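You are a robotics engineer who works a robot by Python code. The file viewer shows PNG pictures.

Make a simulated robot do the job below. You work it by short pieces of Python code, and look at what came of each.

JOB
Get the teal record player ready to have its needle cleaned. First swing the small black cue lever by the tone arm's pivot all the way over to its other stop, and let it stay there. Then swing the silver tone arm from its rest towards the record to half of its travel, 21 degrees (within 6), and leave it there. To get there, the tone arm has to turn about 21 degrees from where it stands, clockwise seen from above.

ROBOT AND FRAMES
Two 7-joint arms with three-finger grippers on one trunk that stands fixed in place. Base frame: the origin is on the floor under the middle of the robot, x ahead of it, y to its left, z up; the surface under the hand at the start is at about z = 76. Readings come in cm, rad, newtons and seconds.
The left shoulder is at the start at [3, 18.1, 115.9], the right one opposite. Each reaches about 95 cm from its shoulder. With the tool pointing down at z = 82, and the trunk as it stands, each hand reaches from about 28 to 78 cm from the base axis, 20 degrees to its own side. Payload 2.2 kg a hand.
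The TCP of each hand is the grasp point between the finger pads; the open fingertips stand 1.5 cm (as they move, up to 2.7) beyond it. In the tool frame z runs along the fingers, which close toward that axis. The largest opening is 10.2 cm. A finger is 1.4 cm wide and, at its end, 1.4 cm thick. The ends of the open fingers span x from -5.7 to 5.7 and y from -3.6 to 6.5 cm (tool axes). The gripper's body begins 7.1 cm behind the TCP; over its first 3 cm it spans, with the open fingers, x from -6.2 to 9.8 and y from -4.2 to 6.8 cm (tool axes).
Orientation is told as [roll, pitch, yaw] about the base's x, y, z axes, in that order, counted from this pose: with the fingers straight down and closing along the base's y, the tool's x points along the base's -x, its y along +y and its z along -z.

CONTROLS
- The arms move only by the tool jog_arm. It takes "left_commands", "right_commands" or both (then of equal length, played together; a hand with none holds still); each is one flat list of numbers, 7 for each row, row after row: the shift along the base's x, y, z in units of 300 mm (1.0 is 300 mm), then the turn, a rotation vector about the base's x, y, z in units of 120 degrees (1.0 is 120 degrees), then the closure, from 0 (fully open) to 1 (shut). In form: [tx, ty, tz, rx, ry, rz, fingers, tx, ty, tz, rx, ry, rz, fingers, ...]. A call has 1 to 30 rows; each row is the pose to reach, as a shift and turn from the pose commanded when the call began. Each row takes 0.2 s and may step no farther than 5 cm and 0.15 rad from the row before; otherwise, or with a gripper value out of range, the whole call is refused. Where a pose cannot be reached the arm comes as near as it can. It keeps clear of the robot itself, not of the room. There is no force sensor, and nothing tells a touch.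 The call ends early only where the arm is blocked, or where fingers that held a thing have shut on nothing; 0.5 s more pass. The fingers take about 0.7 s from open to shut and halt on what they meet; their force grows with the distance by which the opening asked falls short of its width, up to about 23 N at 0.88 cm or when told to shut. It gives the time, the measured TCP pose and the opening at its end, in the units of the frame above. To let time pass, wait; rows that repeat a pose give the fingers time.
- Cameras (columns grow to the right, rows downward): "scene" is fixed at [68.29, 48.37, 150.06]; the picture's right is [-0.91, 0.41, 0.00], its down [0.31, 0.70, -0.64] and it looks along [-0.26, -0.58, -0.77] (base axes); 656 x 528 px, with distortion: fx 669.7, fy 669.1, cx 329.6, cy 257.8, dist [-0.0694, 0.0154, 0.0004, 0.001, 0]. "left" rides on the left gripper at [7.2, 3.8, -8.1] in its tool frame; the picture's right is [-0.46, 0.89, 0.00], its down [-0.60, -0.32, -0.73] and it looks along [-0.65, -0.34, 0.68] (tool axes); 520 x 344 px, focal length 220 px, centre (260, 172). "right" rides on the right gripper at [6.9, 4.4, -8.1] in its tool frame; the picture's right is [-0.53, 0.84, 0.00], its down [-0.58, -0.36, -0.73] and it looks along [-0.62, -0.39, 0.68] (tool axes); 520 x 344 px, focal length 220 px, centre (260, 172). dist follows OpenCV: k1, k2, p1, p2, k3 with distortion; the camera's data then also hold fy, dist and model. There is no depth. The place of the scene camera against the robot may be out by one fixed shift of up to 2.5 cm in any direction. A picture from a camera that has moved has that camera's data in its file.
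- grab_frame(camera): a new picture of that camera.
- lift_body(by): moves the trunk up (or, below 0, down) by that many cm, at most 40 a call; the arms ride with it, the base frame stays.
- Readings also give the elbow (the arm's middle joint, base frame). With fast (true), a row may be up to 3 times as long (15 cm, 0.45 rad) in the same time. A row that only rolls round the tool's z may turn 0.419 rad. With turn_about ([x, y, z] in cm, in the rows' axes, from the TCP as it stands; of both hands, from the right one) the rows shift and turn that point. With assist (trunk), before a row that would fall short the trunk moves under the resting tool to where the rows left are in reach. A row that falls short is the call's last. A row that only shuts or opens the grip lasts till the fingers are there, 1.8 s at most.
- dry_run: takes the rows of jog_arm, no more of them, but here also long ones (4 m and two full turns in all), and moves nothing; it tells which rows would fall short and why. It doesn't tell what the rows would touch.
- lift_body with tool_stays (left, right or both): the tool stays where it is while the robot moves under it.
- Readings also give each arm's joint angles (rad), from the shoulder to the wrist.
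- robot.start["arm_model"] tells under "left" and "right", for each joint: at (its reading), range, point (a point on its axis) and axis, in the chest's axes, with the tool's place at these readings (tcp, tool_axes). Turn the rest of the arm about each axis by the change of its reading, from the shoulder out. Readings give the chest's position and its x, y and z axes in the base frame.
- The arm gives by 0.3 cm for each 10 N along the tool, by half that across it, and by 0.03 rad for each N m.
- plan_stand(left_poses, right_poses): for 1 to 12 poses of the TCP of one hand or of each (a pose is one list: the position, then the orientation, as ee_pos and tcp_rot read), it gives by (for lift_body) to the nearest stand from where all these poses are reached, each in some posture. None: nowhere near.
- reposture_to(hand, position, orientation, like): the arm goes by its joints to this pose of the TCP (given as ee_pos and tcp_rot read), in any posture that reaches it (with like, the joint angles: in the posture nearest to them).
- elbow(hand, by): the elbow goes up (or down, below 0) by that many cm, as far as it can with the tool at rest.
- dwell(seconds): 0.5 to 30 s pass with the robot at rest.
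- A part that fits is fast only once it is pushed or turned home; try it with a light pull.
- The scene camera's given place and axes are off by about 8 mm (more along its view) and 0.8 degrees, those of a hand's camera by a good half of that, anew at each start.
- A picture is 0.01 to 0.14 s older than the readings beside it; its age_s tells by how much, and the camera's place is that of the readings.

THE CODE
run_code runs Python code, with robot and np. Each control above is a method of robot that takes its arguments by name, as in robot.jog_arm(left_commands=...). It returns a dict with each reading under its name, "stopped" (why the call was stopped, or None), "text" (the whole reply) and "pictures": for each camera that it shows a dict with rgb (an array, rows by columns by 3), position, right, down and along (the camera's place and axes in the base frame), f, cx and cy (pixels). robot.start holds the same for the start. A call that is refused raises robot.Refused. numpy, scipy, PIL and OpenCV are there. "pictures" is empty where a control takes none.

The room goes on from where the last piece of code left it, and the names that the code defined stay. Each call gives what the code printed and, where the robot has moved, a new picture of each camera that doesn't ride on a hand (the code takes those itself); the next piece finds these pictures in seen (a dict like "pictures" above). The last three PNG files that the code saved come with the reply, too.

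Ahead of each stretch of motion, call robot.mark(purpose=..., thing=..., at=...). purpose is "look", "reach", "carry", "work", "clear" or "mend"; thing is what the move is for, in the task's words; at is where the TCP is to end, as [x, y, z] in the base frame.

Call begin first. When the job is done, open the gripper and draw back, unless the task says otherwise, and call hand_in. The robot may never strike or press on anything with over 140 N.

Request:
begin()

```text
The code runs in /workdir/runs/start0.
time_s: 0.0
left_ee_pos: [51.39, 34.4, 100.33]
left_tcp_rot: [0.001, 0.003, -0.001]
left_finger_gap: 10.01
left_joint angles: [0.258, 0.346, 0.262, 1.625, -0.449, 0.867, 0.028]
left_elbow: [22.62, 33.67, 143.19]
right_ee_pos: [48.93, -7.72, 107.79]
right_tcp_rot: [0.0, 0.004, 0.003]
right_finger_gap: 9.95
right_joint angles: [-0.316, 0.243, 0.436, 1.604, -0.396, 1.005, 0.553]
right_elbow: [21.21, -22.98, 146.33]
trunk travel left (down, up): [-24.4, 29.6]
chest position: [0.39, 0.06, 115.88]
chest axes: [[1.0, 0.0004, -0.003], [-0.0004, 1.0, -0.0008], [0.003, 0.0008, 1.0]]
at 0 s; pictures: scene
```

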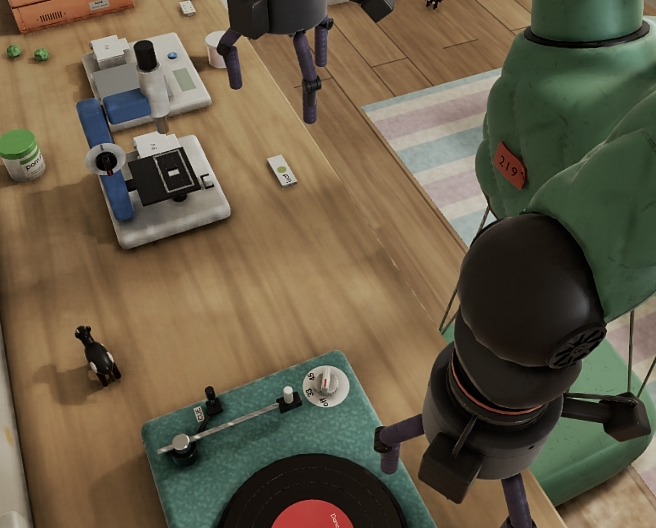

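```python
from PIL import Image
import cv2, json
print(robot.start.keys())
P={}
for c in ['scene','left','right']:
    r=robot.grab_frame(camera=c)
    p=r['pictures'][c]; P[c]=p
    print(c,{k:v for k,v in p.items() if k!='rgb'})
    Image.fromarray(p['rgb']).save(f'{c}0.png')
im=Image.fromarray(P['scene']['rgb']).crop((130,330,400,528)).resize((1350,990),Image.LANCZOS); im.save('sc_crop.png')
Image.fromarray(P['left']['rgb']).resize((1040,688),Image.LANCZOS).save('left0.png')
Image.fromarray(P['right']['rgb']).resize((1040,688),Image.LANCZOS).save('right0.png')
print(robot.start['arm_model'])
```

```text
dict_keys(['stopped', 'text', 'time_s', 'left_ee_pos', 'left_tcp_rot', 'left_finger_gap', 'left_joint angles', 'left_elbow', 'right_ee_pos', 'right_tcp_rot', 'right_finger_gap', 'right_joint angles', 'right_elbow', 'trunk travel left (down, up)', 'chest position', 'chest axes', 'pictures', 'arm_model'])
scene {'position': array([ 68.29,  48.37, 150.06]), 'right': array([-0.9142,  0.4052,  0.    ]), 'down': array([ 0.3117,  0.7032, -0.639 ]), 'along': array([-0.2589, -0.5841, -0.7692]), 'f': 669.7, 'cx': 329.6, 'cy': 257.8, 'fy': 669.1, 'dist': array([-0.0694,  0.0154,  0.0004,  0.001 ,  0.    ]), 'model': 'radial', 'age_s': 0.043}
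left {'position': array([ 44.01,  38.37, 108.55]), 'right': array([ 0.4642,  0.8857, -0.0014]), 'down': array([ 0.6044, -0.3156,  0.7315]), 'along': array([ 0.6475, -0.3405, -0.6818]), 'f': 219.8, 'cx': 260.0, 'cy': 172.0, 'age_s': 0.037}
right {'position': array([ 41.92,  -3.42, 116.07]), 'right': array([ 5.331e-01,  8.460e-01, -4.000e-04]), 'down': array([ 0.5774, -0.3635,  0.7311]), 'along': array([ 0.6184, -0.39  , -0.6823]), 'f': 219.8, 'cx': 260.0, 'cy': 172.0, 'age_s': 0.051}
{'left': {'at': [0.25779, 0.34488, 0.26162, 1.6256, -0.44925, 0.86673, 0.02862], 'range': [[-2.25147, 2.25147], [-1.46608, 2.05949], [-0.45379, 1.65806], [0.03491, 2.56563], [-2.86234, 2.86234], [-2.00713, 2.00713], [-3.00197, 3.00197]], 'point': [[2.7, 12.3, -15.58], [2.65, 18.03, 0.16], [8.72, 25.57, 16.18], [22.03, 33.4, 27.43], [32.74, 34.75, 22.94], [50.72, 34.26, 7.82], [50.75, 34.26, 0.82]], 'axis': [[-0.0028, 0.3421, 0.9397], [-0.2539, 0.9086, -0.3316], [-0.2539, 0.9086, -0.3316], [-0.2539, 0.9086, -0.3316], [-0.7652, 0.021, 0.6435], [0.0283, 0.9996, 0.001], [-0.005, -0.0008, 1.0]], 'slides': [False, False, False, False, False, False, False], 'tcp': [50.83, 34.28, -15.03], 'tool_axes': [[-1.0, -0.0004, -0.005], [-0.0004, 1.0, 0.0008], [0.005, 0.0008, -1.0]]}, 'right': {'at': [-0.31503, 0.24312, 0.43616, 1.60466, -0.39671, 1.00548, 0.55362], 'range': [[-2.25147, 2.25147], [-1.46608, 2.05949], [-0.45379, 1.65806], [0.03491, 2.56563], [-2.86234, 2.86234], [-2.00713, 2.00713], [-3.00197, 3.00197]], 'point': [[2.7, -12.46, -15.6], [2.65, -18.22, 0.13], [6.88, -23.15, 17.68], [20.84, -23.05, 30.73], [31.16, -18.4, 27.82], [48.1, -7.94, 15.32], [48.13, -7.93, 8.32]], 'axis': [[0.0028, 0.3437, -0.9391], [-0.3109, 0.8929, 0.3258], [-0.3109, 0.8929, 0.3258], [-0.3109, 0.8929, 0.3258], [0.7207,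 0.4449, -0.5317], [-0.5262, 0.8504, -0.0016], [0.0049, 0.0011, -1.0]], 'slides': [False, False, False, False, False, False, False], 'tcp': [48.21, -7.92, -7.53], 'tool_axes': [[-1.0, -0.0005, -0.0049], [-0.0005, 1.0, 0.0011], [0.0049, 0.0011, -1.0]]}}
at 0 s; pictures: sc_crop.png, left0.png, right0.png
```

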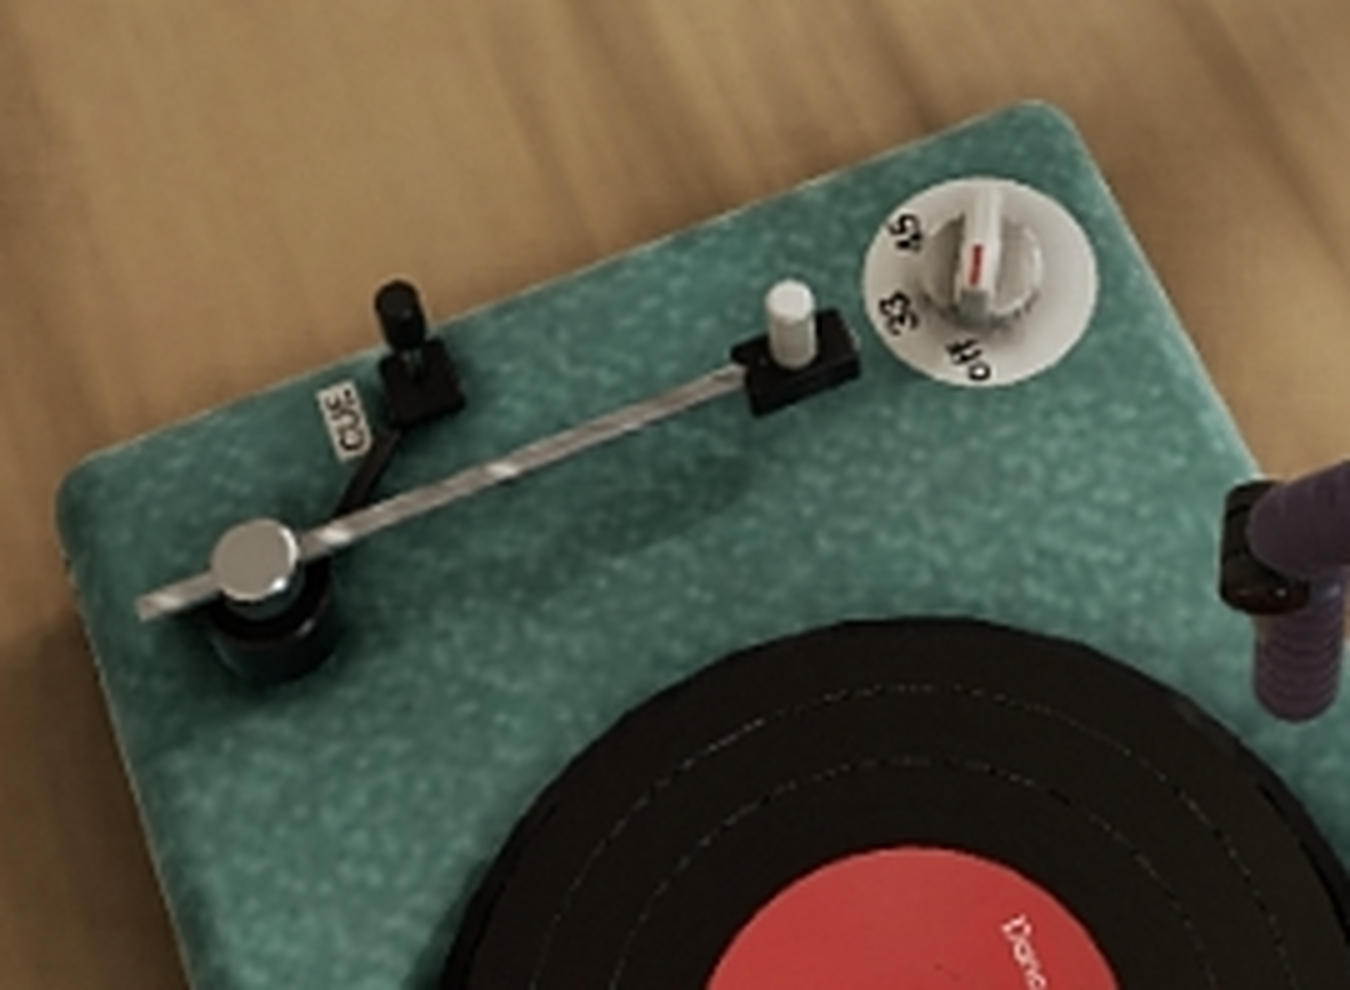

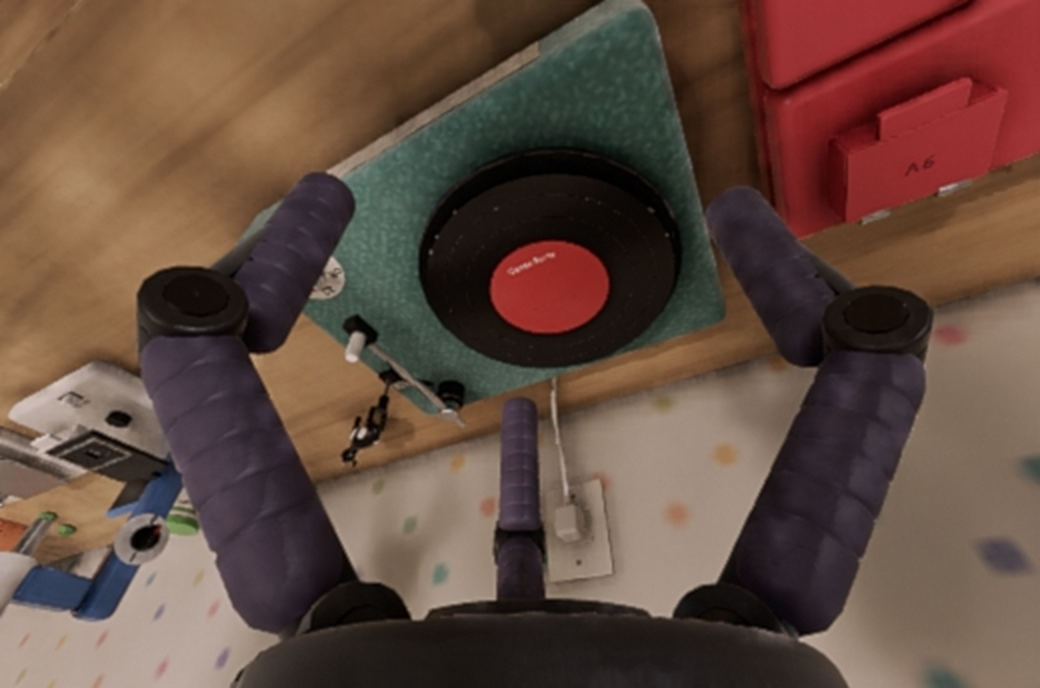

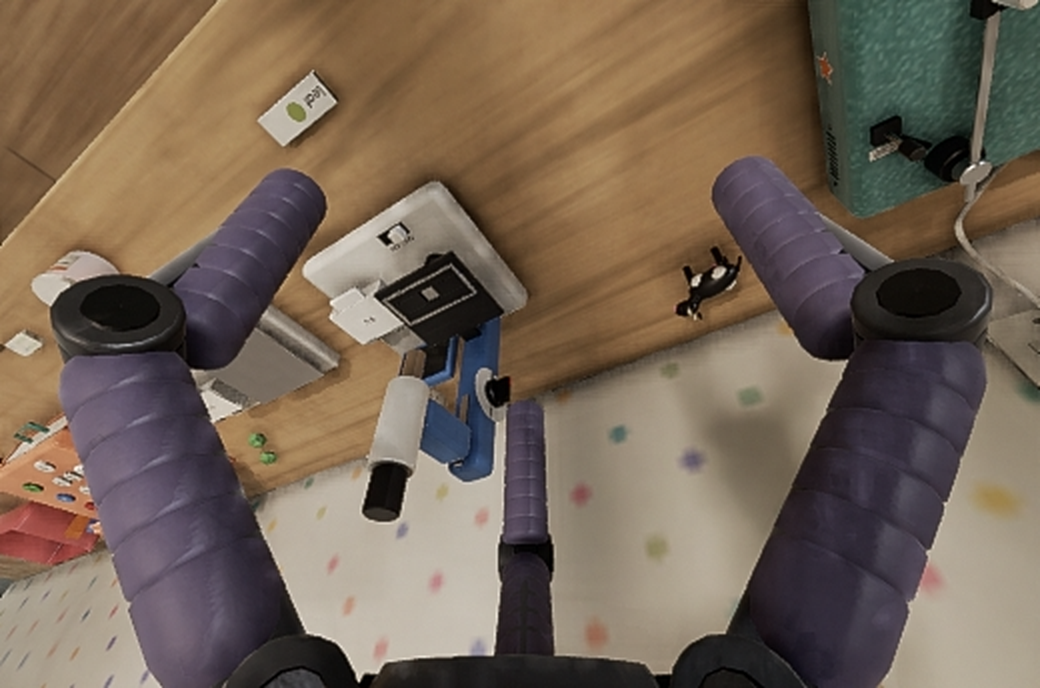

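```python
def crop(p,box,s,name,grid=10,gain=1.0):
    rgb=p['rgb'] if isinstance(p,dict) else p
    x0,y0,x1,y1=box
    a=rgb[y0:y1,x0:x1].astype(float)/255
    a=(np.clip(a,0,1)**(1/gain)*255).astype(np.uint8)
    a=cv2.resize(a,None,fx=s,fy=s,interpolation=cv2.INTER_CUBIC).copy()
    for x in range((x0//grid+1)*grid,x1,grid):
        X=int((x-x0+.5)*s); cv2.line(a,(X,0),(X,10),(255,255,0),1); cv2.putText(a,str(x),(X-14,24),0,0.42,(255,255,0),1)
        for y in range((y0//grid+1)*grid,y1,grid):
            cv2.circle(a,(X,int((y-y0+.5)*s)),1,(255,255,0),-1)
    for y in range((y0//grid+1)*grid,y1,grid):
        Y=int((y-y0+.5)*s); cv2.line(a,(0,Y),(10,Y),(255,255,0),1); cv2.putText(a,str(y),(12,Y+4),0,0.42,(255,255,0),1)
    Image.fromarray(a).save(name)
crop(P['scene'],(150,375,240,475),11,'a.png',gain=1.8)
crop(P['left'],(160,145,245,225),12,'b.png',gain=1.8)
crop(P['right'],(420,0,520,105),10,'c.png',gain=1.8)
```

```text
at 0 s; pictures: a.png, b.png, c.png
```

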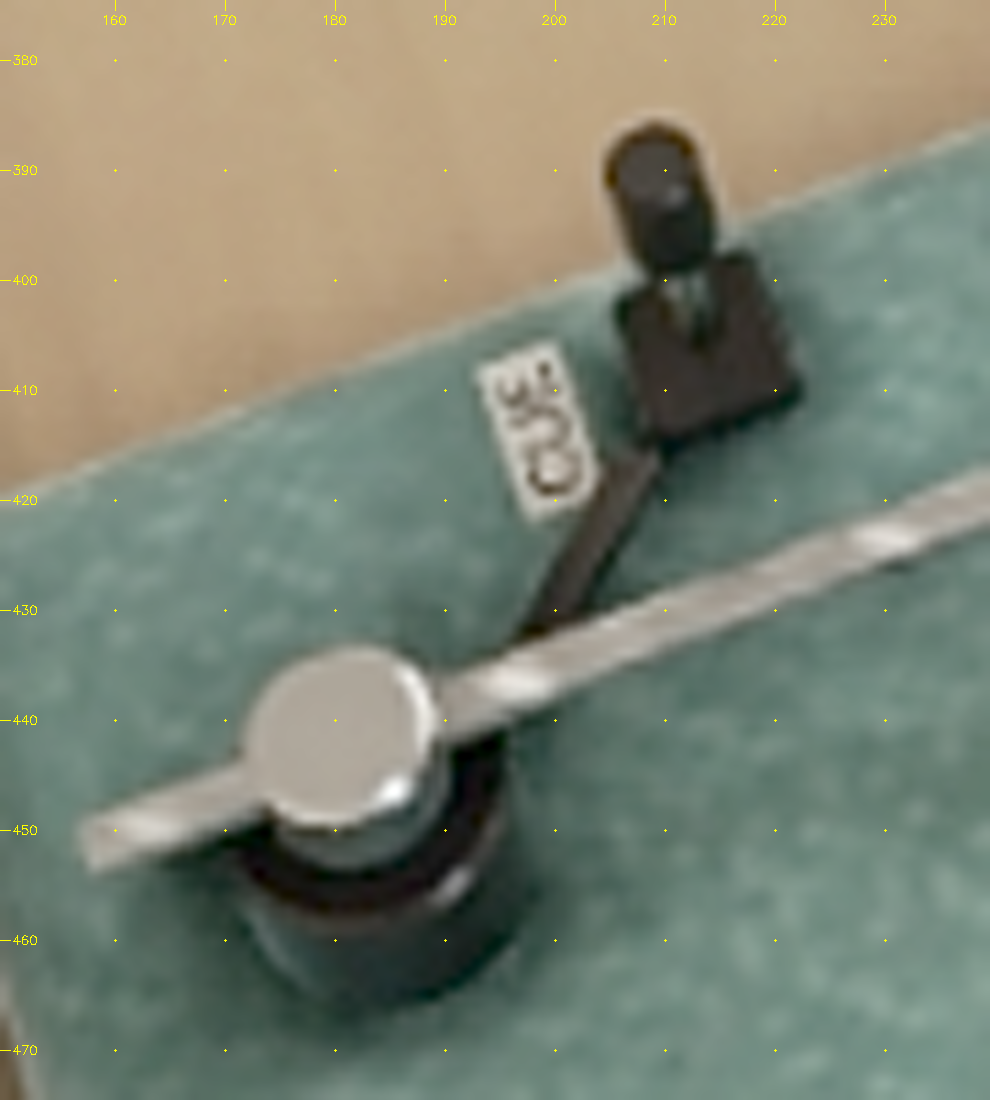

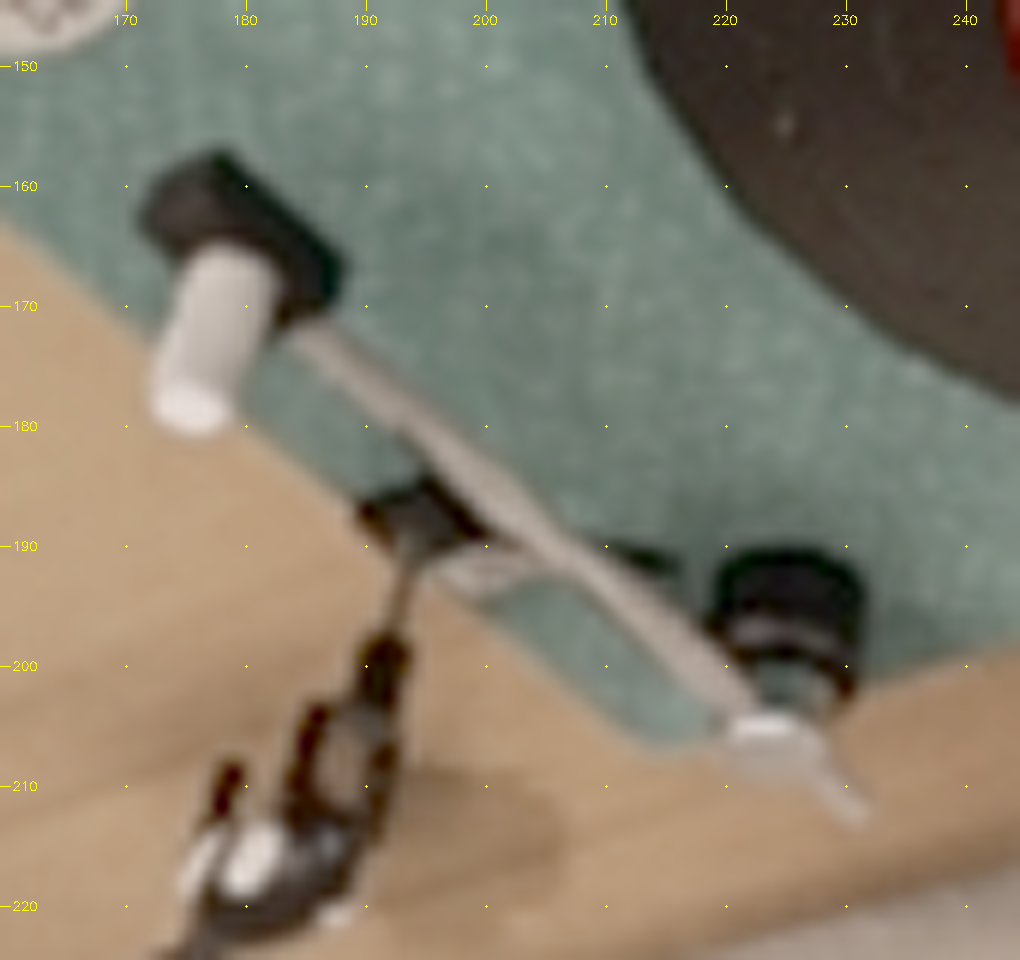

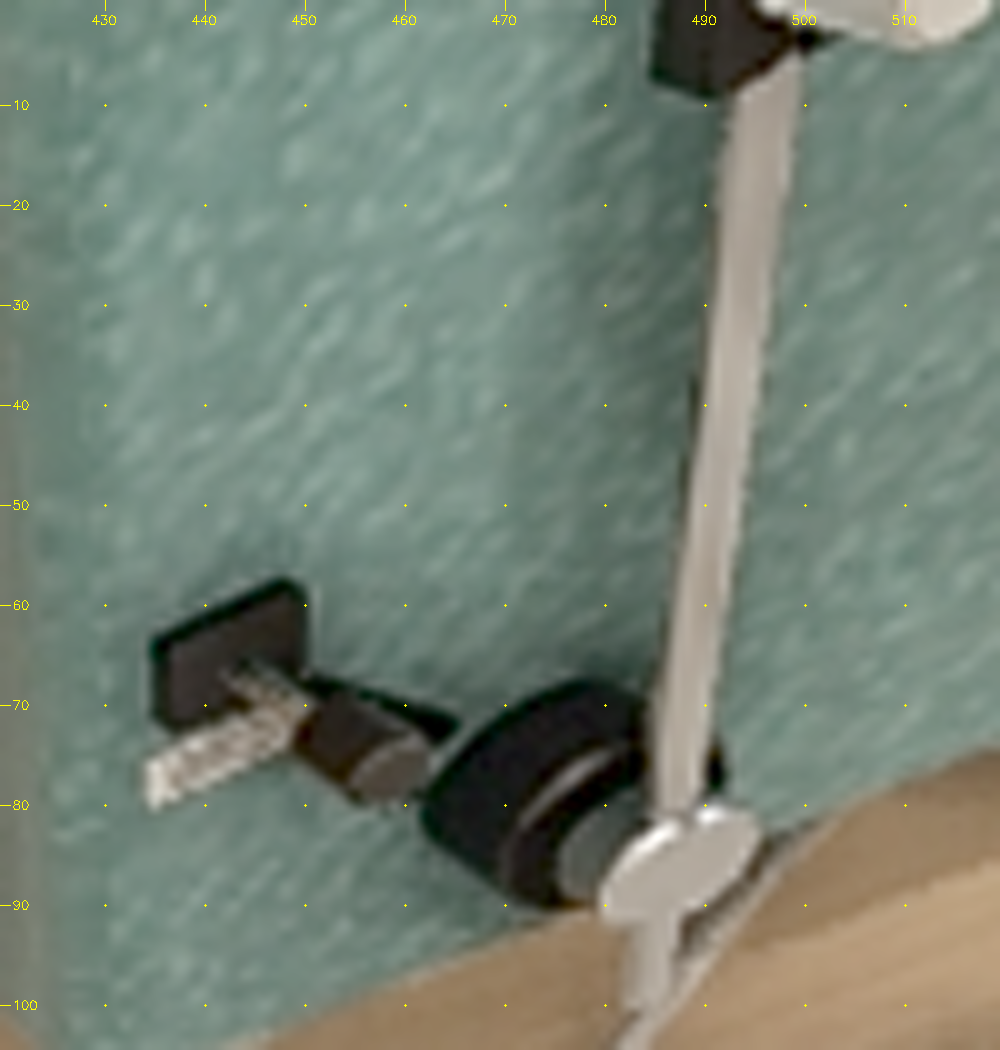

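```python
def ray(p,uv):
    u,v=uv
    if 'dist' in p:
        K=np.array([[p['f'],0,p['cx']],[0,p['fy'],p['cy']],[0,0,1]])
        x,y=cv2.undistortPoints(np.array([[[u,v]]],float),K,np.array(p['dist']))[0,0]
    else:
        x=(u-p['cx'])/p['f']; y=(v-p['cy'])/p['f']
    d=np.array(p['along'])+x*np.array(p['right'])+y*np.array(p['down'])
    return np.array(p['position'],float),d/np.linalg.norm(d)
def proj(p,X):
    d=np.array(X,float)-p['position']
    c=np.array([d@p['right'],d@p['down'],d@p['along']])
    if 'dist' in p:
        K=np.array([[p['f'],0,p['cx']],[0,p['fy'],p['cy']],[0,0,1]])
        return cv2.projectPoints(c[None],np.zeros(3),np.zeros(3),K,np.array(p['dist']))[0][0,0]
    return np.array([p['cx']+p['f']*c[0]/c[2],p['cy']+p['f']*c[1]/c[2]])
def tri(obs):
    A=np.zeros((3,3));b=np.zeros(3);R=[]
    for p,uv in obs:
        o,d=ray(p,uv);M=np.eye(3)-np.outer(d,d);A+=M;b+=M@o;R.append((o,M))
    X=np.linalg.solve(A,b)
    return X.round(2),[round(float(np.linalg.norm(M@(X-o))),2) for o,M in R]
def onz(p,uv,z):
    o,d=ray(p,uv);return (o+d*(z-o[2])/d[2]).round(2)
S,L,R=P['scene'],P['left'],P['right']
pts={'pivot_top':((180.5,441.5),(224,206.5),(487.5,86)),
'cue_top':((208.8,389.7),(191,203),(458.5,76)),
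'cue_base':((213.5,405.5),(194.5,188.5),(443,66.5)),
'label':((198.5,414),(200,191.5),(441.5,75.3)),
'lift_top':((288,389.8),(175.3,178.5),None),
'tail':((157.5,451.5),(231,212.5),None),
}
for k,v in pts.items():
    o=[(p,uv) for p,uv in zip((S,L,R),v) if uv]
    print(k,tri(o), 'LR',tri(o[1:]) if len(o)==3 else None,'SL',tri(o[:2]),'SR',tri([o[0],o[2]]) if len(o)==3 else None)
crop(P['scene'],(260,345,360,425),11,'a.png',gain=1.5)
```

```text
pivot_top (array([70.91, 16.19, 85.89]), [0.53, 0.59, 0.35]) LR (array([71.57, 16.37, 85.37]), [0.2, 0.2]) SL (array([70.68, 16.37, 85.94]), [0.53, 0.53]) SR (array([70.65, 15.89, 86.39]), [0.19, 0.19])
cue_top (array([66.49, 12.25, 86.63]), [0.65, 0.68, 0.28]) LR (array([67.08, 12.46, 86.06]), [0.17, 0.17]) SL (array([66.35, 12.32, 86.58]), [0.65, 0.65]) SR (array([66.18, 11.95, 87.26]), [0.11, 0.11])
cue_base (array([66.51, 12.21, 83.23]), [0.57, 0.59, 0.32]) LR (array([67.12, 12.33, 82.66]), [0.14, 0.14]) SL (array([66.3 , 12.44, 83.37]), [0.55, 0.55]) SR (array([66.24, 11.94, 83.79]), [0.21, 0.21])
label (array([68.24, 12.17, 82.75]), [0.44, 0.48, 0.32]) LR (array([68.74, 12.27, 82.29]), [0.19, 0.19]) SL (array([68.06, 12.3 , 82.75]), [0.43, 0.43]) SR (array([68.03, 11.98, 83.24]), [0.19, 0.19])
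lift_top (array([58.9 , 16.48, 88.3 ]), [0.53, 0.53]) LR None SL (array([58.9 , 16.48, 88.3 ]), [0.53, 0.53]) SR None
tail (array([73.11, 16.36, 85.81]), [0.46, 0.46]) LR None SL (array([73.11, 16.36, 85.81]), [0.46, 0.46]) SR None
at 0 s; pictures: a.png
```

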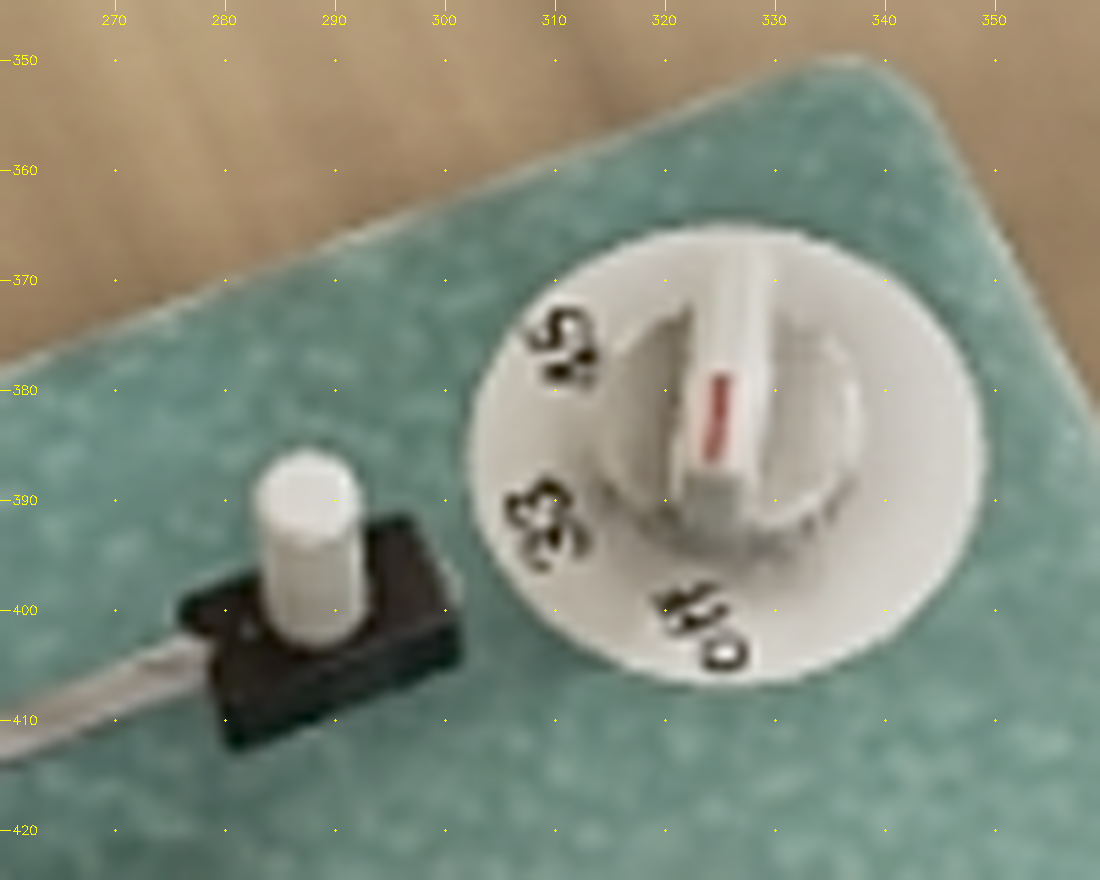

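```python
from scipy.spatial.transform import Rotation as Rot
cmd={'p':np.array(robot.start['left_ee_pos'],float),'R':Rot.from_euler('xyz',robot.start['left_tcp_rot']),'g':0.0}
def rows_for(path):
    out=[]
    for p,Rr,g in path:
        out+=list((np.array(p)-cmd['p'])/30)+list((Rr*cmd['R'].inv()).as_rotvec()/np.radians(120))+[float(g)]
    return [float(x) for x in out]
def line(p,Rr=None,g=None,n=None,ease=True):
    p=np.array(p,float); Rr=cmd['R'] if Rr is None else Rr; g=cmd['g'] if g is None else g
    rv=(Rr*cmd['R'].inv()).as_rotvec()
    if n is None: n=int(max(2,np.ceil(np.linalg.norm(p-cmd['p'])/2.2),np.ceil(np.linalg.norm(rv)/0.07)))
    path=[]
    for i in range(1,n+1):
        s=i/n
        if ease: s=0.5*s+0.5*(3*s*s-2*s**3)
        path.append((cmd['p']+s*(p-cmd['p']),Rot.from_rotvec(rv*s)*cmd['R'],cmd['g']+s*(g-cmd['g'])))
    return path
def play(path):
    r=robot.jog_arm(left_commands=rows_for(path))
    cmd['p'],cmd['R'],cmd['g']=np.array(path[-1][0],float),path[-1][1],path[-1][2]
    print('stopped',r['stopped'],'t',r['time_s'],'cmd',cmd['p'].round(2),'pos',r['left_ee_pos'],'rot',r['left_tcp_rot'],'gap',r['left_finger_gap'])
    return r
def yaw(d): return Rot.from_euler('z',d,degrees=True)
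def snap(c,n=4):
    ps=[]
    for i in range(n):
        r=robot.grab_frame(camera=c); ps.append(r['pictures'][c])
    p=dict(ps[-1]); p['rgb']=np.mean([q['rgb'].astype(float) for q in ps],0).round().astype(np.uint8)
    p['read']={k:v for k,v in r.items() if k.startswith('left_')}
    return p
S0,L0,R0=snap('scene'),snap('left'),snap('right')
print(L0['read'])
print(robot.dry_run(left_commands=rows_for([([61,21,95.5],yaw(18),.3),([68.5,12.4,92],yaw(30),.7),([69,12.4,87.5],yaw(30),.7)]))['text'])
robot.mark(purpose='reach',thing='cue lever',at=[67.5,12.4,91.5])
r=play(line([61,21.3,95],yaw(18),0.35))
L1=snap('left')
Image.fromarray(L1['rgb']).resize((1040,688),Image.LANCZOS).save('a.png')
```

```text
{}
every row is in reach
stopped None t 2.9 cmd [61.  21.3 95. ] pos [60.95, 21.35, 95.11] rot [-0.004, -0.001, 0.312] gap 6.42
at 3 s; pictures: scene, a.png
```

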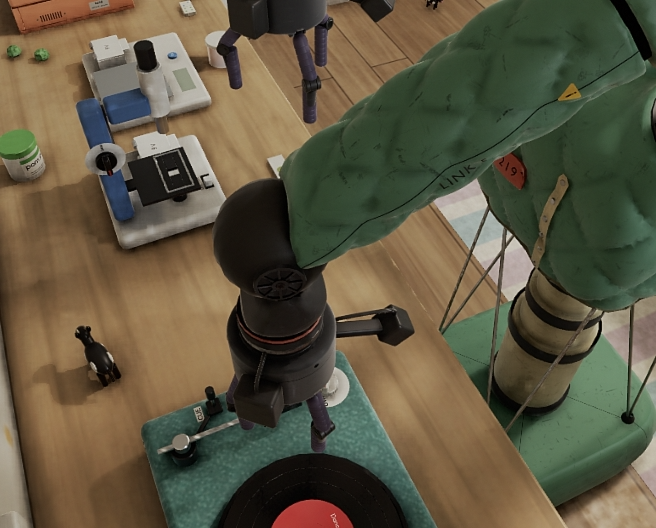

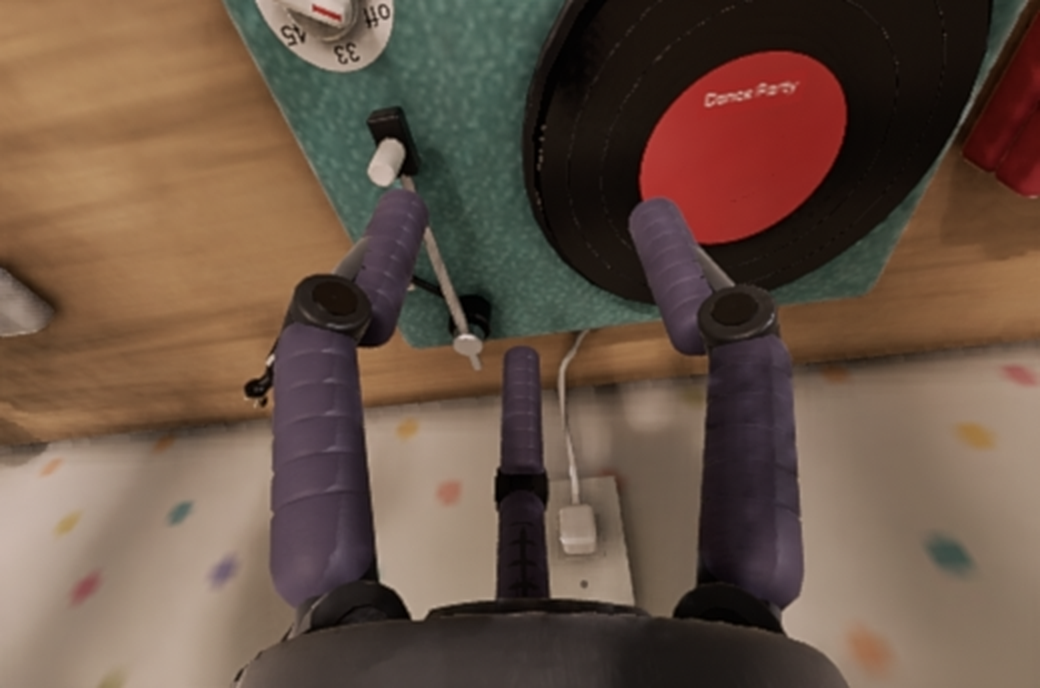

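```python
r1=r
r=play(line([67.2,12.4,90.3],yaw(30),0.62)); r2=r
L2=snap('left'); S2=snap('scene'); R2=snap('right')
Image.fromarray(L2['rgb']).resize((1040,688),Image.LANCZOS).save('a.png')
crop(L2,(215,110,315,210),10,'b.png',gain=2.0)
crop(R2,(420,0,520,125),9,'c.png',gain=1.8)
```

```text
stopped None t 4.6 cmd [67.2 12.4 90.3] pos [67.01, 12.2, 90.41] rot [0.003, 0.004, 0.524] gap 3.6
at 5 s; pictures: scene, a.png, b.png, c.png
```

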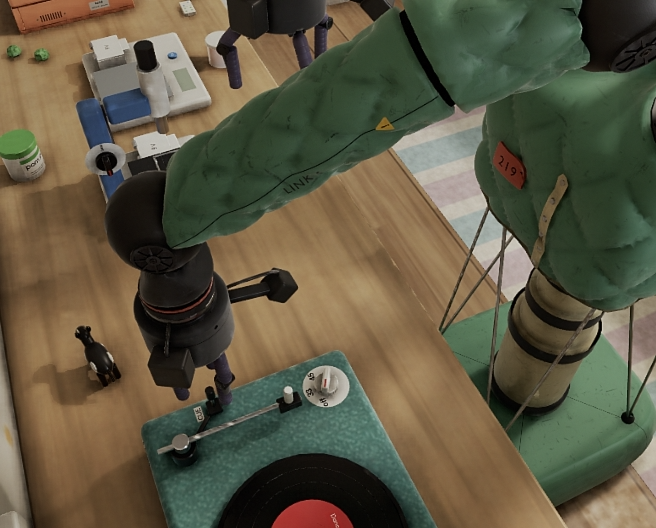

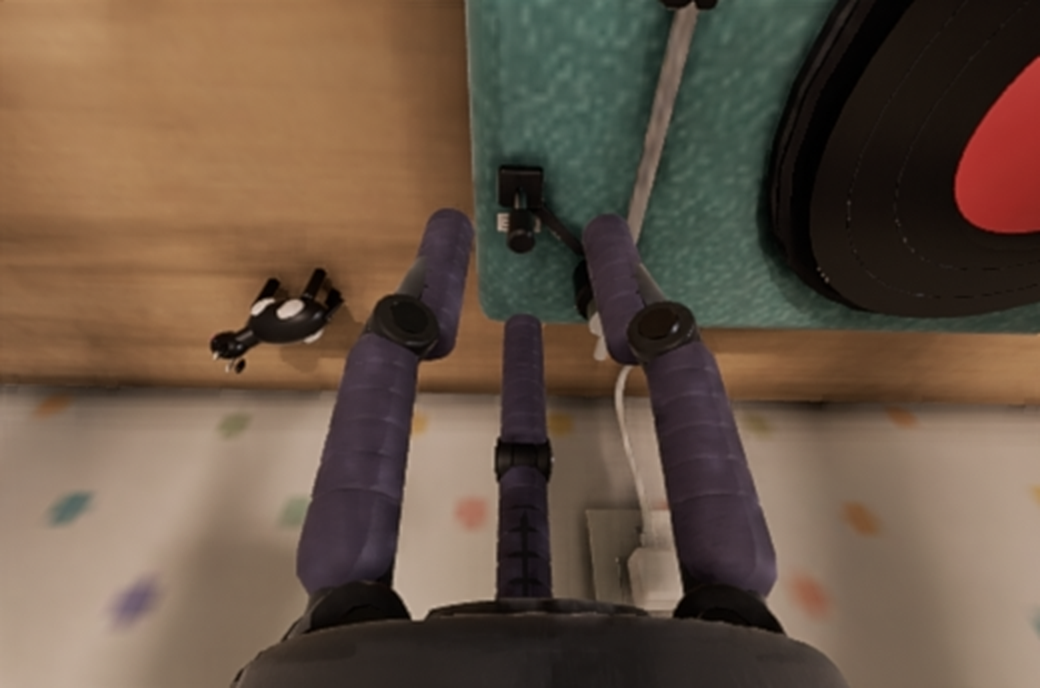

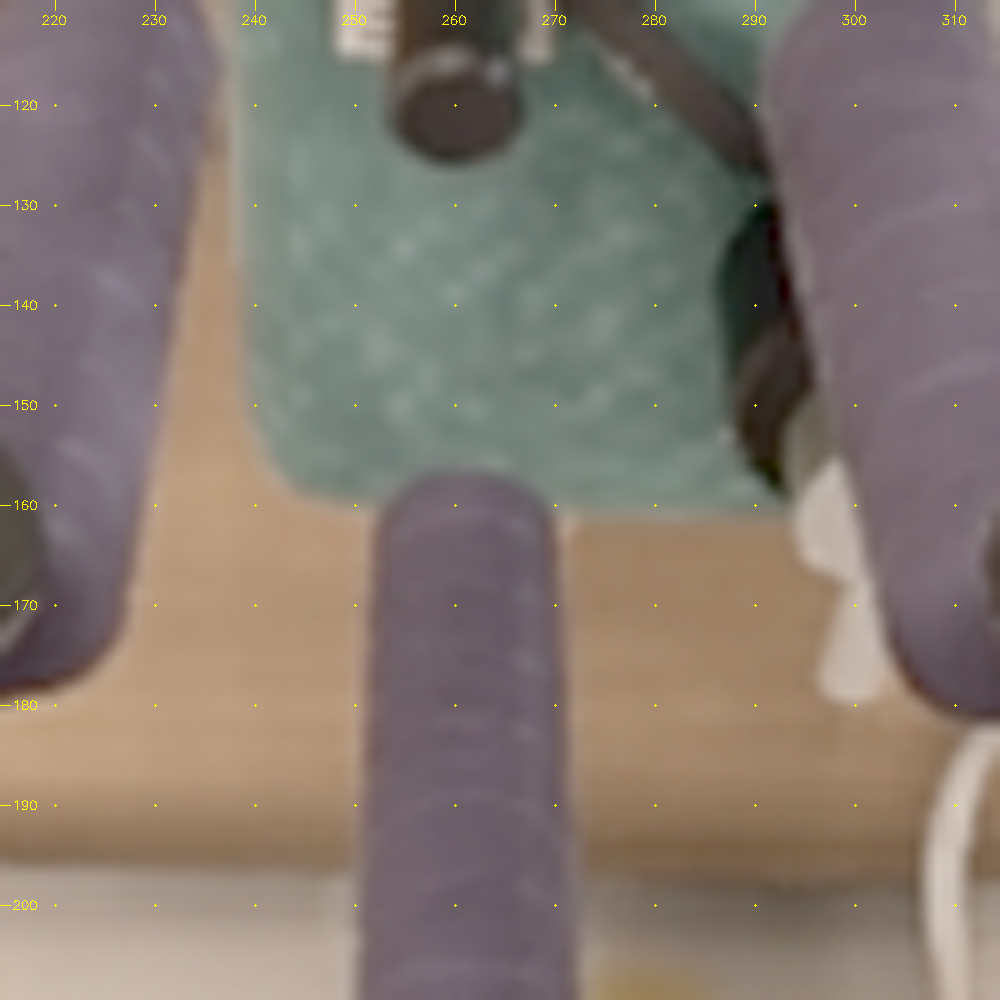

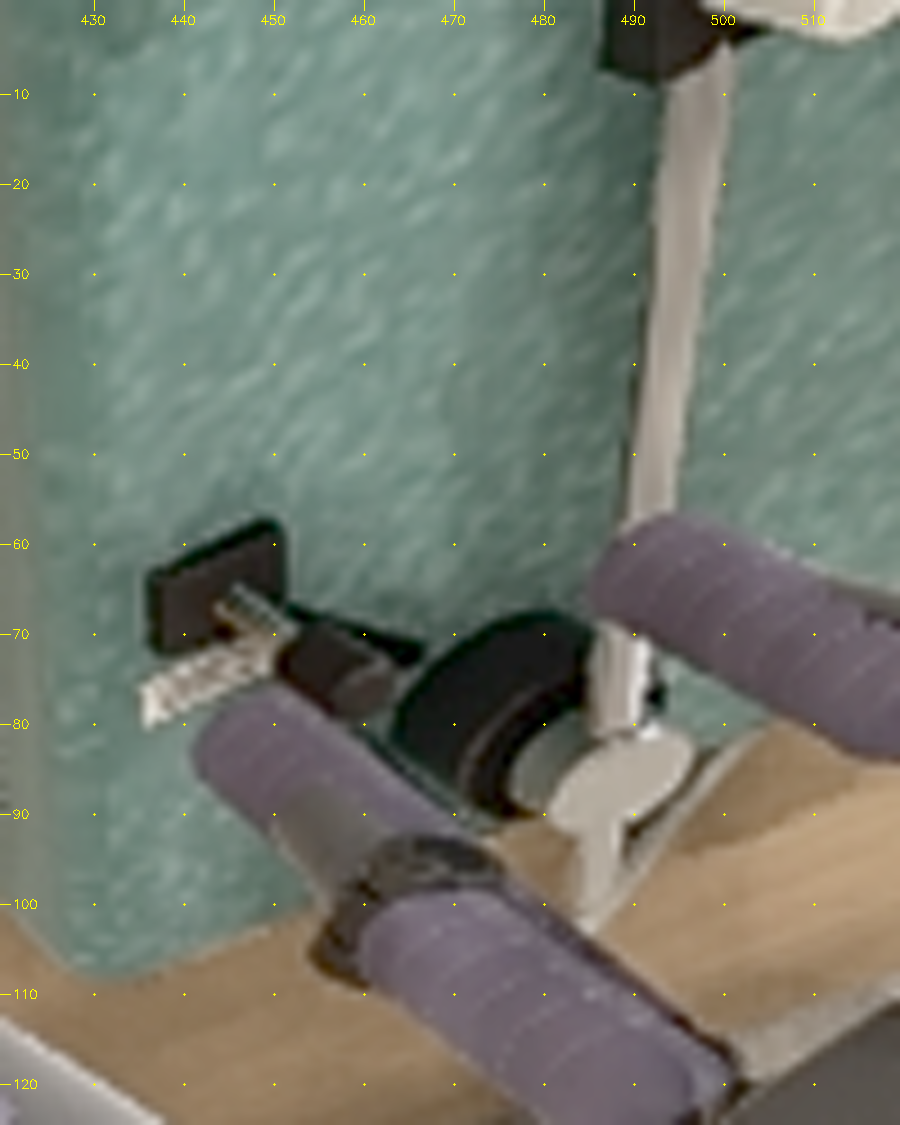

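```python
L2=snap('left',10); S2=snap('scene',10)
crop(L2,(235,75,290,132),18,'a.png',gain=2.4,grid=5)
crop(S2,(165,365,245,425),14,'b.png',gain=2.4,grid=5)
crop(L1,(170,45,260,195),7,'c.png',gain=1.6)
print(L2['position'],L2['along'],L2['right'])
```

```text
[58.84 12.01 98.5 ] [ 0.7282  0.0279 -0.6848] [-0.0384  0.9992 -0.    ]
at 5 s; pictures: a.png, b.png, c.png
```

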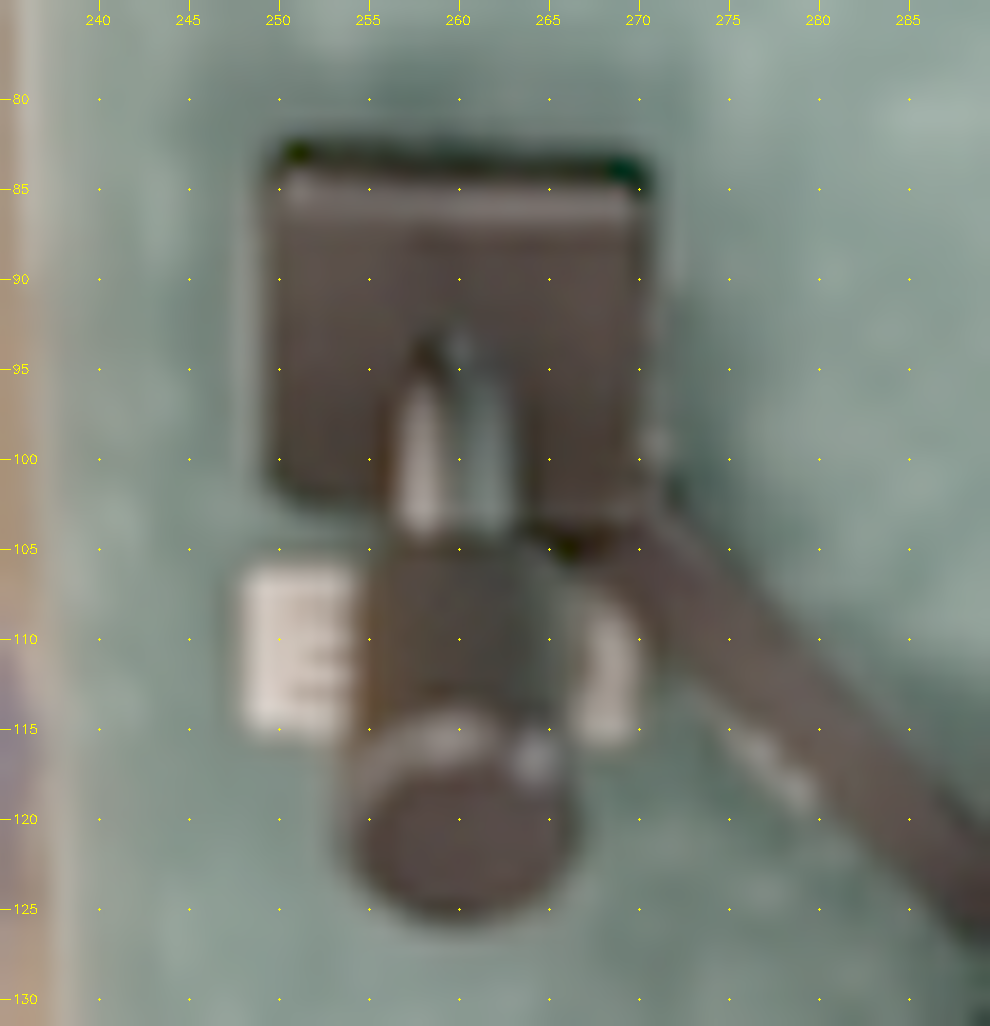

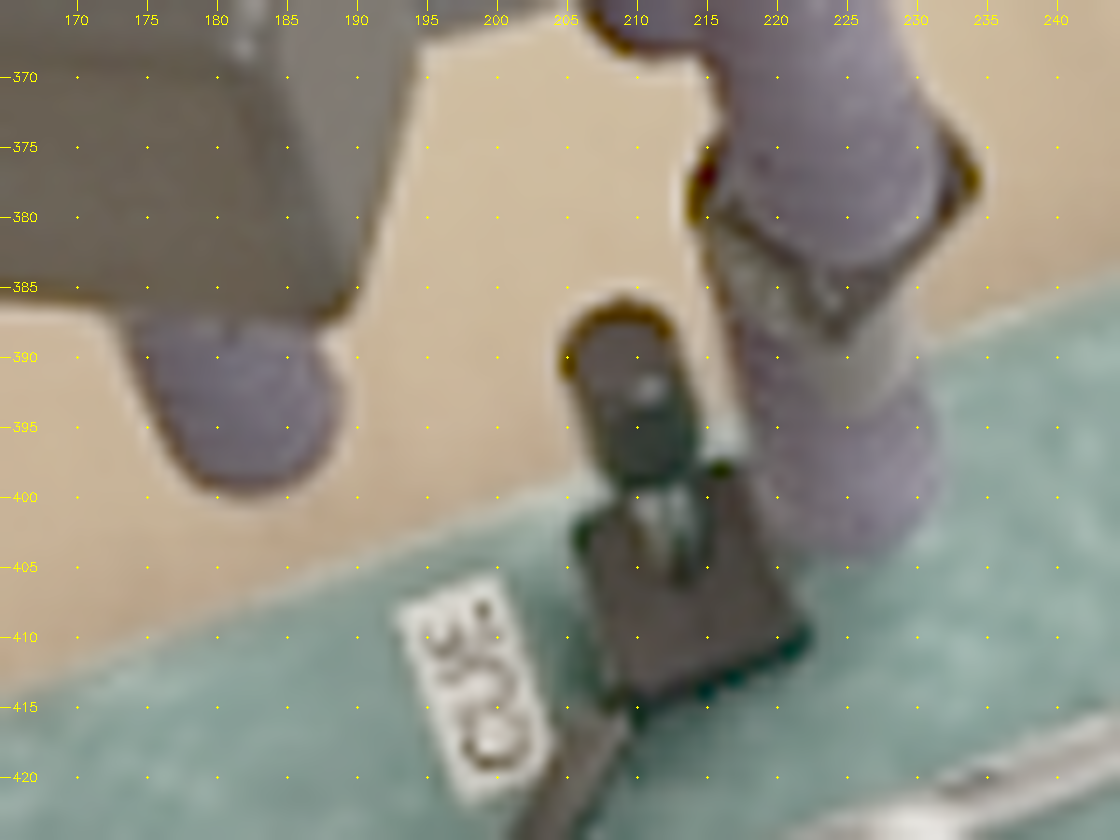

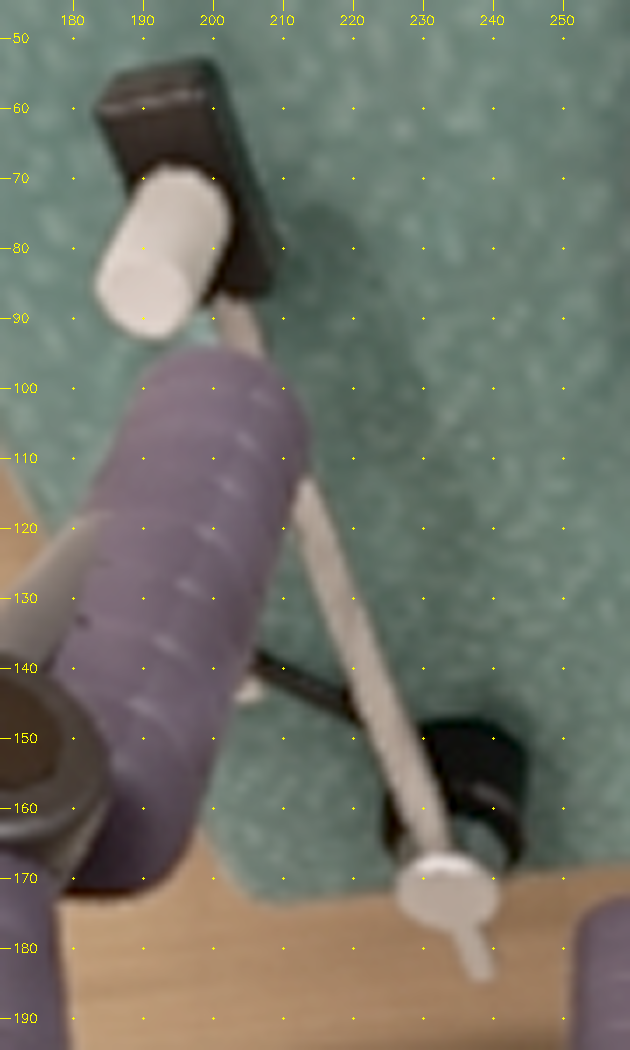

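```python
from scipy.optimize import least_squares
names=['pivot_top','cue_top','cue_base','label','lift_top','tail']
X0=np.array([[71.4,16.3,85.5],[67,12.4,86.1],[67,12.4,82.7],[68.7,12.3,82.3],[59.4,16.4,88],[73.6,16.3,85.3]])
obs=[('S',S,dict(pivot_top=(180.5,441.5),cue_top=(208.9,389.9),cue_base=(213,405.5),label=(198.3,413.7),lift_top=(287.7,389.6),tail=(157.5,451.5),A=(182.3,393.2),B=(224.9,397.5))),
('L',L,dict(pivot_top=(224,206.5),cue_base=(194.5,188.5),lift_top=(175.3,178.5),tail=(231,212.5))),
('L',L1,dict(pivot_top=(233.5,172),lift_top=(190.2,87),tail=(238.3,184))),
('L',L2,dict(cue_top=(260,120.3),cue_base=(259.8,94),label=(259,111),tail=(299.7,179),A=(261.2,165),B=(302.5,118.5),C=(225,115.8))),
('R',R,dict(pivot_top=(487.5,86),cue_top=(458.5,76),cue_base=(443,66.5),label=(441.5,75.3))),
('R',R2,dict(pivot_top=(488.8,85.7),B=(493,64),C=(448.5,83)))]
def corr(p,e):
    q=dict(p); M=np.array([p['right'],p['down'],p['along']]).T
    q['position']=p['position']+M@e[:3]; M2=M@Rot.from_rotvec(e[3:]).as_matrix()
    q['right'],q['down'],q['along']=M2.T
    return q
def tips(r,dz,dr=0.65):
    Rr=Rot.from_euler('xyz',r['left_tcp_rot']); rad=r['left_finger_gap']/2+dr
    return {k:np.array(r['left_ee_pos'])+Rr.apply([rad*np.cos(np.radians(a)),rad*np.sin(np.radians(a)),-dz]) for k,a in dict(A=-30,B=90,C=210).items()}
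def res(x):
    E={'S':x[0:6],'L':x[6:12],'R':x[12:18]}; pts=dict(zip(names,x[20:].reshape(-1,3))); pts.update(tips(r2,x[18],x[19]))
    out=[]
    for c,p,o in obs:
        q=corr(p,E[c])
        for k,uv in o.items(): out+=list((proj(q,pts[k])-uv)/(1.2 if k in 'ABC' else 0.7))
    out+=list(E['S'][:3]/1.3)+list(E['S'][3:]/0.012)
    for c in 'LR': out+=list(E[c][:3]/0.3)+list(E[c][3:]/0.006)
    return np.array(out)
sol=least_squares(res,np.r_[np.zeros(18),1.9,0.7,X0.ravel()])
x=sol.x; E={'S':x[0:6],'L':x[6:12],'R':x[12:18]}; PT=dict(zip(names,x[20:].reshape(-1,3)))
np.set_printoptions(suppress=True,precision=3)
print(E,x[18:20]); print(PT); print(sol.fun.round(1))
crop(L2,(200,95,330,190),9,'a.png',gain=1.4)
```

```text
{'S': array([-0.667,  0.429,  0.214, -0.005, -0.   ,  0.001]), 'L': array([-0.31 ,  0.009, -0.249, -0.002,  0.002, -0.002]), 'R': array([-0.201, -0.053,  0.144,  0.001, -0.003, -0.001])} [2.6   0.785]
{'pivot_top': array([71.411, 16.018, 85.386]), 'cue_top': array([66.929, 12.031, 86.256]), 'cue_base': array([66.982, 11.994, 82.641]), 'label': array([68.776, 12.008, 82.132]), 'lift_top': array([59.52 , 16.052, 87.677]), 'tail': array([73.871, 16.015, 85.229])}
[-0.3  0.2  0.2  0.1  0.2  0.1  0.1  0.  -0.4 -0.3 -0.3 -0.3  0.5  0.1
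  0.4  0.1 -0.2  0.6  0.2  0.1  0.9  1.1  0.1  0.  -0.3 -0.9 -0.  -0.9
 -0.1 -1.   0.1 -0.2 -0.3  0.3 -0.1  0.2  0.3  0.5 -0.2  0.1  0.3  0.3
 -0.3  0.3  0.1 -0.7  0.   0.6  0.  -0.5 -0.  -0.4  0.3  1.  -0.8 -0.2
 -0.1 -0.  -0.5  0.3  0.2 -0.4 -0.   0.1 -1.   0.  -0.8 -0.3  0.3 -0.3
 -0.7 -0.2  0.5  0.1 -0.4 -0.2]
at 5 s; pictures: a.png
```

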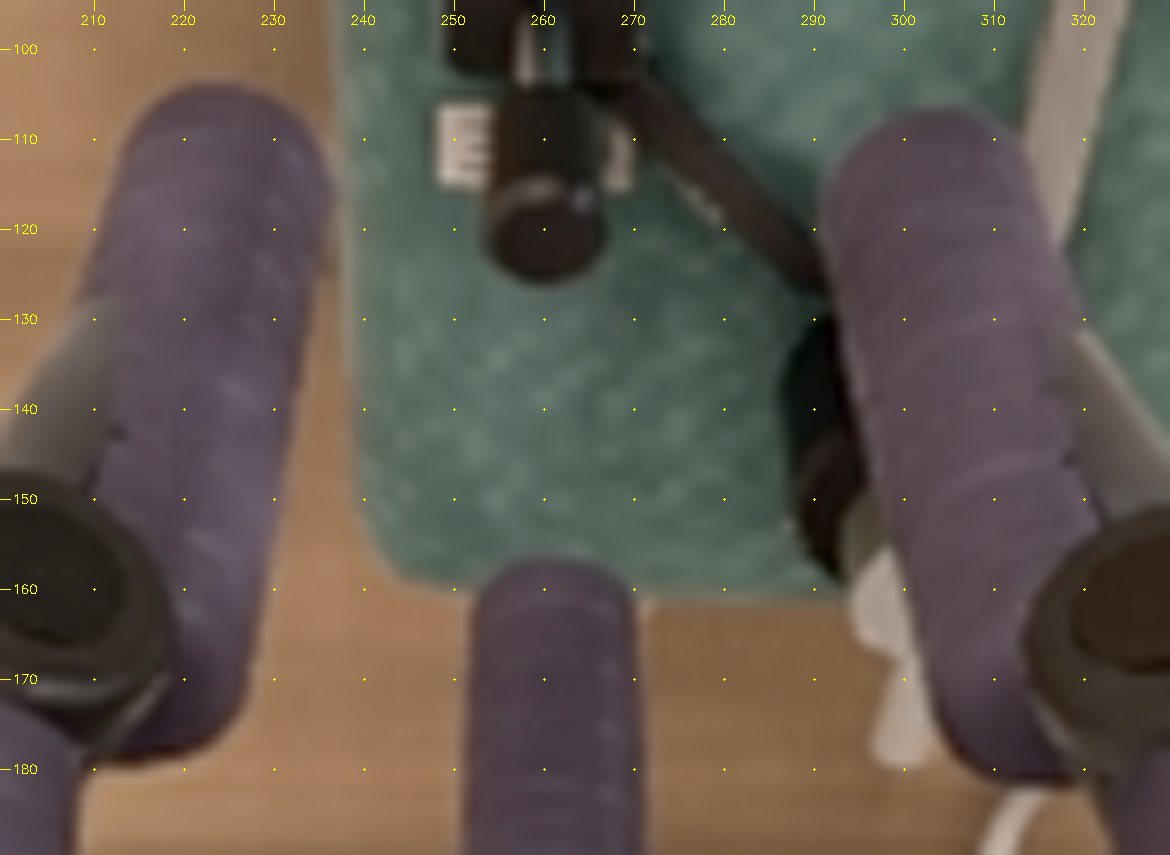

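```python
robot.mark(purpose='reach',thing='cue lever',at=[66.6,12.05,88.0])
r=play(line([66.75,12.25,87.95],yaw(30),0.74,n=4)); r3=r
L3=snap('left'); S3=snap('scene'); R3=snap('right')
def views(Lx,Sx,Rx):
    crop(Lx,(210,70,315,190),8,'a.png',gain=1.8)
    crop(Sx,(165,365,255,440),11,'b.png',gain=1.8)
    crop(Rx,(420,30,520,115),9,'c.png',gain=1.8)
views(L3,S3,R3)
for c,p in (('L',L3),('S',S3),('R',R3)):
    q=corr(p,E[c]); print(c,{k:proj(q,PT[k]).round(1) for k in ['cue_top','cue_base']},{k:proj(q,v).round(1) for k,v in tips(r,2.6,.75).items()})
```

```text
stopped None t 5.8 cmd [66.75 12.25 87.95] pos [66.7, 12.18, 88.1] rot [-0.004, 0.0, 0.524] gap 2.44
L {'cue_top': array([261.5, 145.4]), 'cue_base': array([260.9, 113.5])} {'A': array([262.3, 157.8]), 'B': array([293.4, 122.6]), 'C': array([236. , 120.5])}
S {'cue_top': array([209., 390.]), 'cue_base': array([213.2, 405.6])} {'A': array([194.8, 400.3]), 'B': array([226.3, 403.6]), 'C': array([216.3, 377.5])}
R {'cue_top': array([459.9,  77.4]), 'cue_base': array([444.2,  67. ])} {'A': array([457.5,  85. ]), 'B': array([473.6,  59.4]), 'C': array([442.8,  73.6])}
at 6 s; pictures: scene, a.png, b.png, c.png
```

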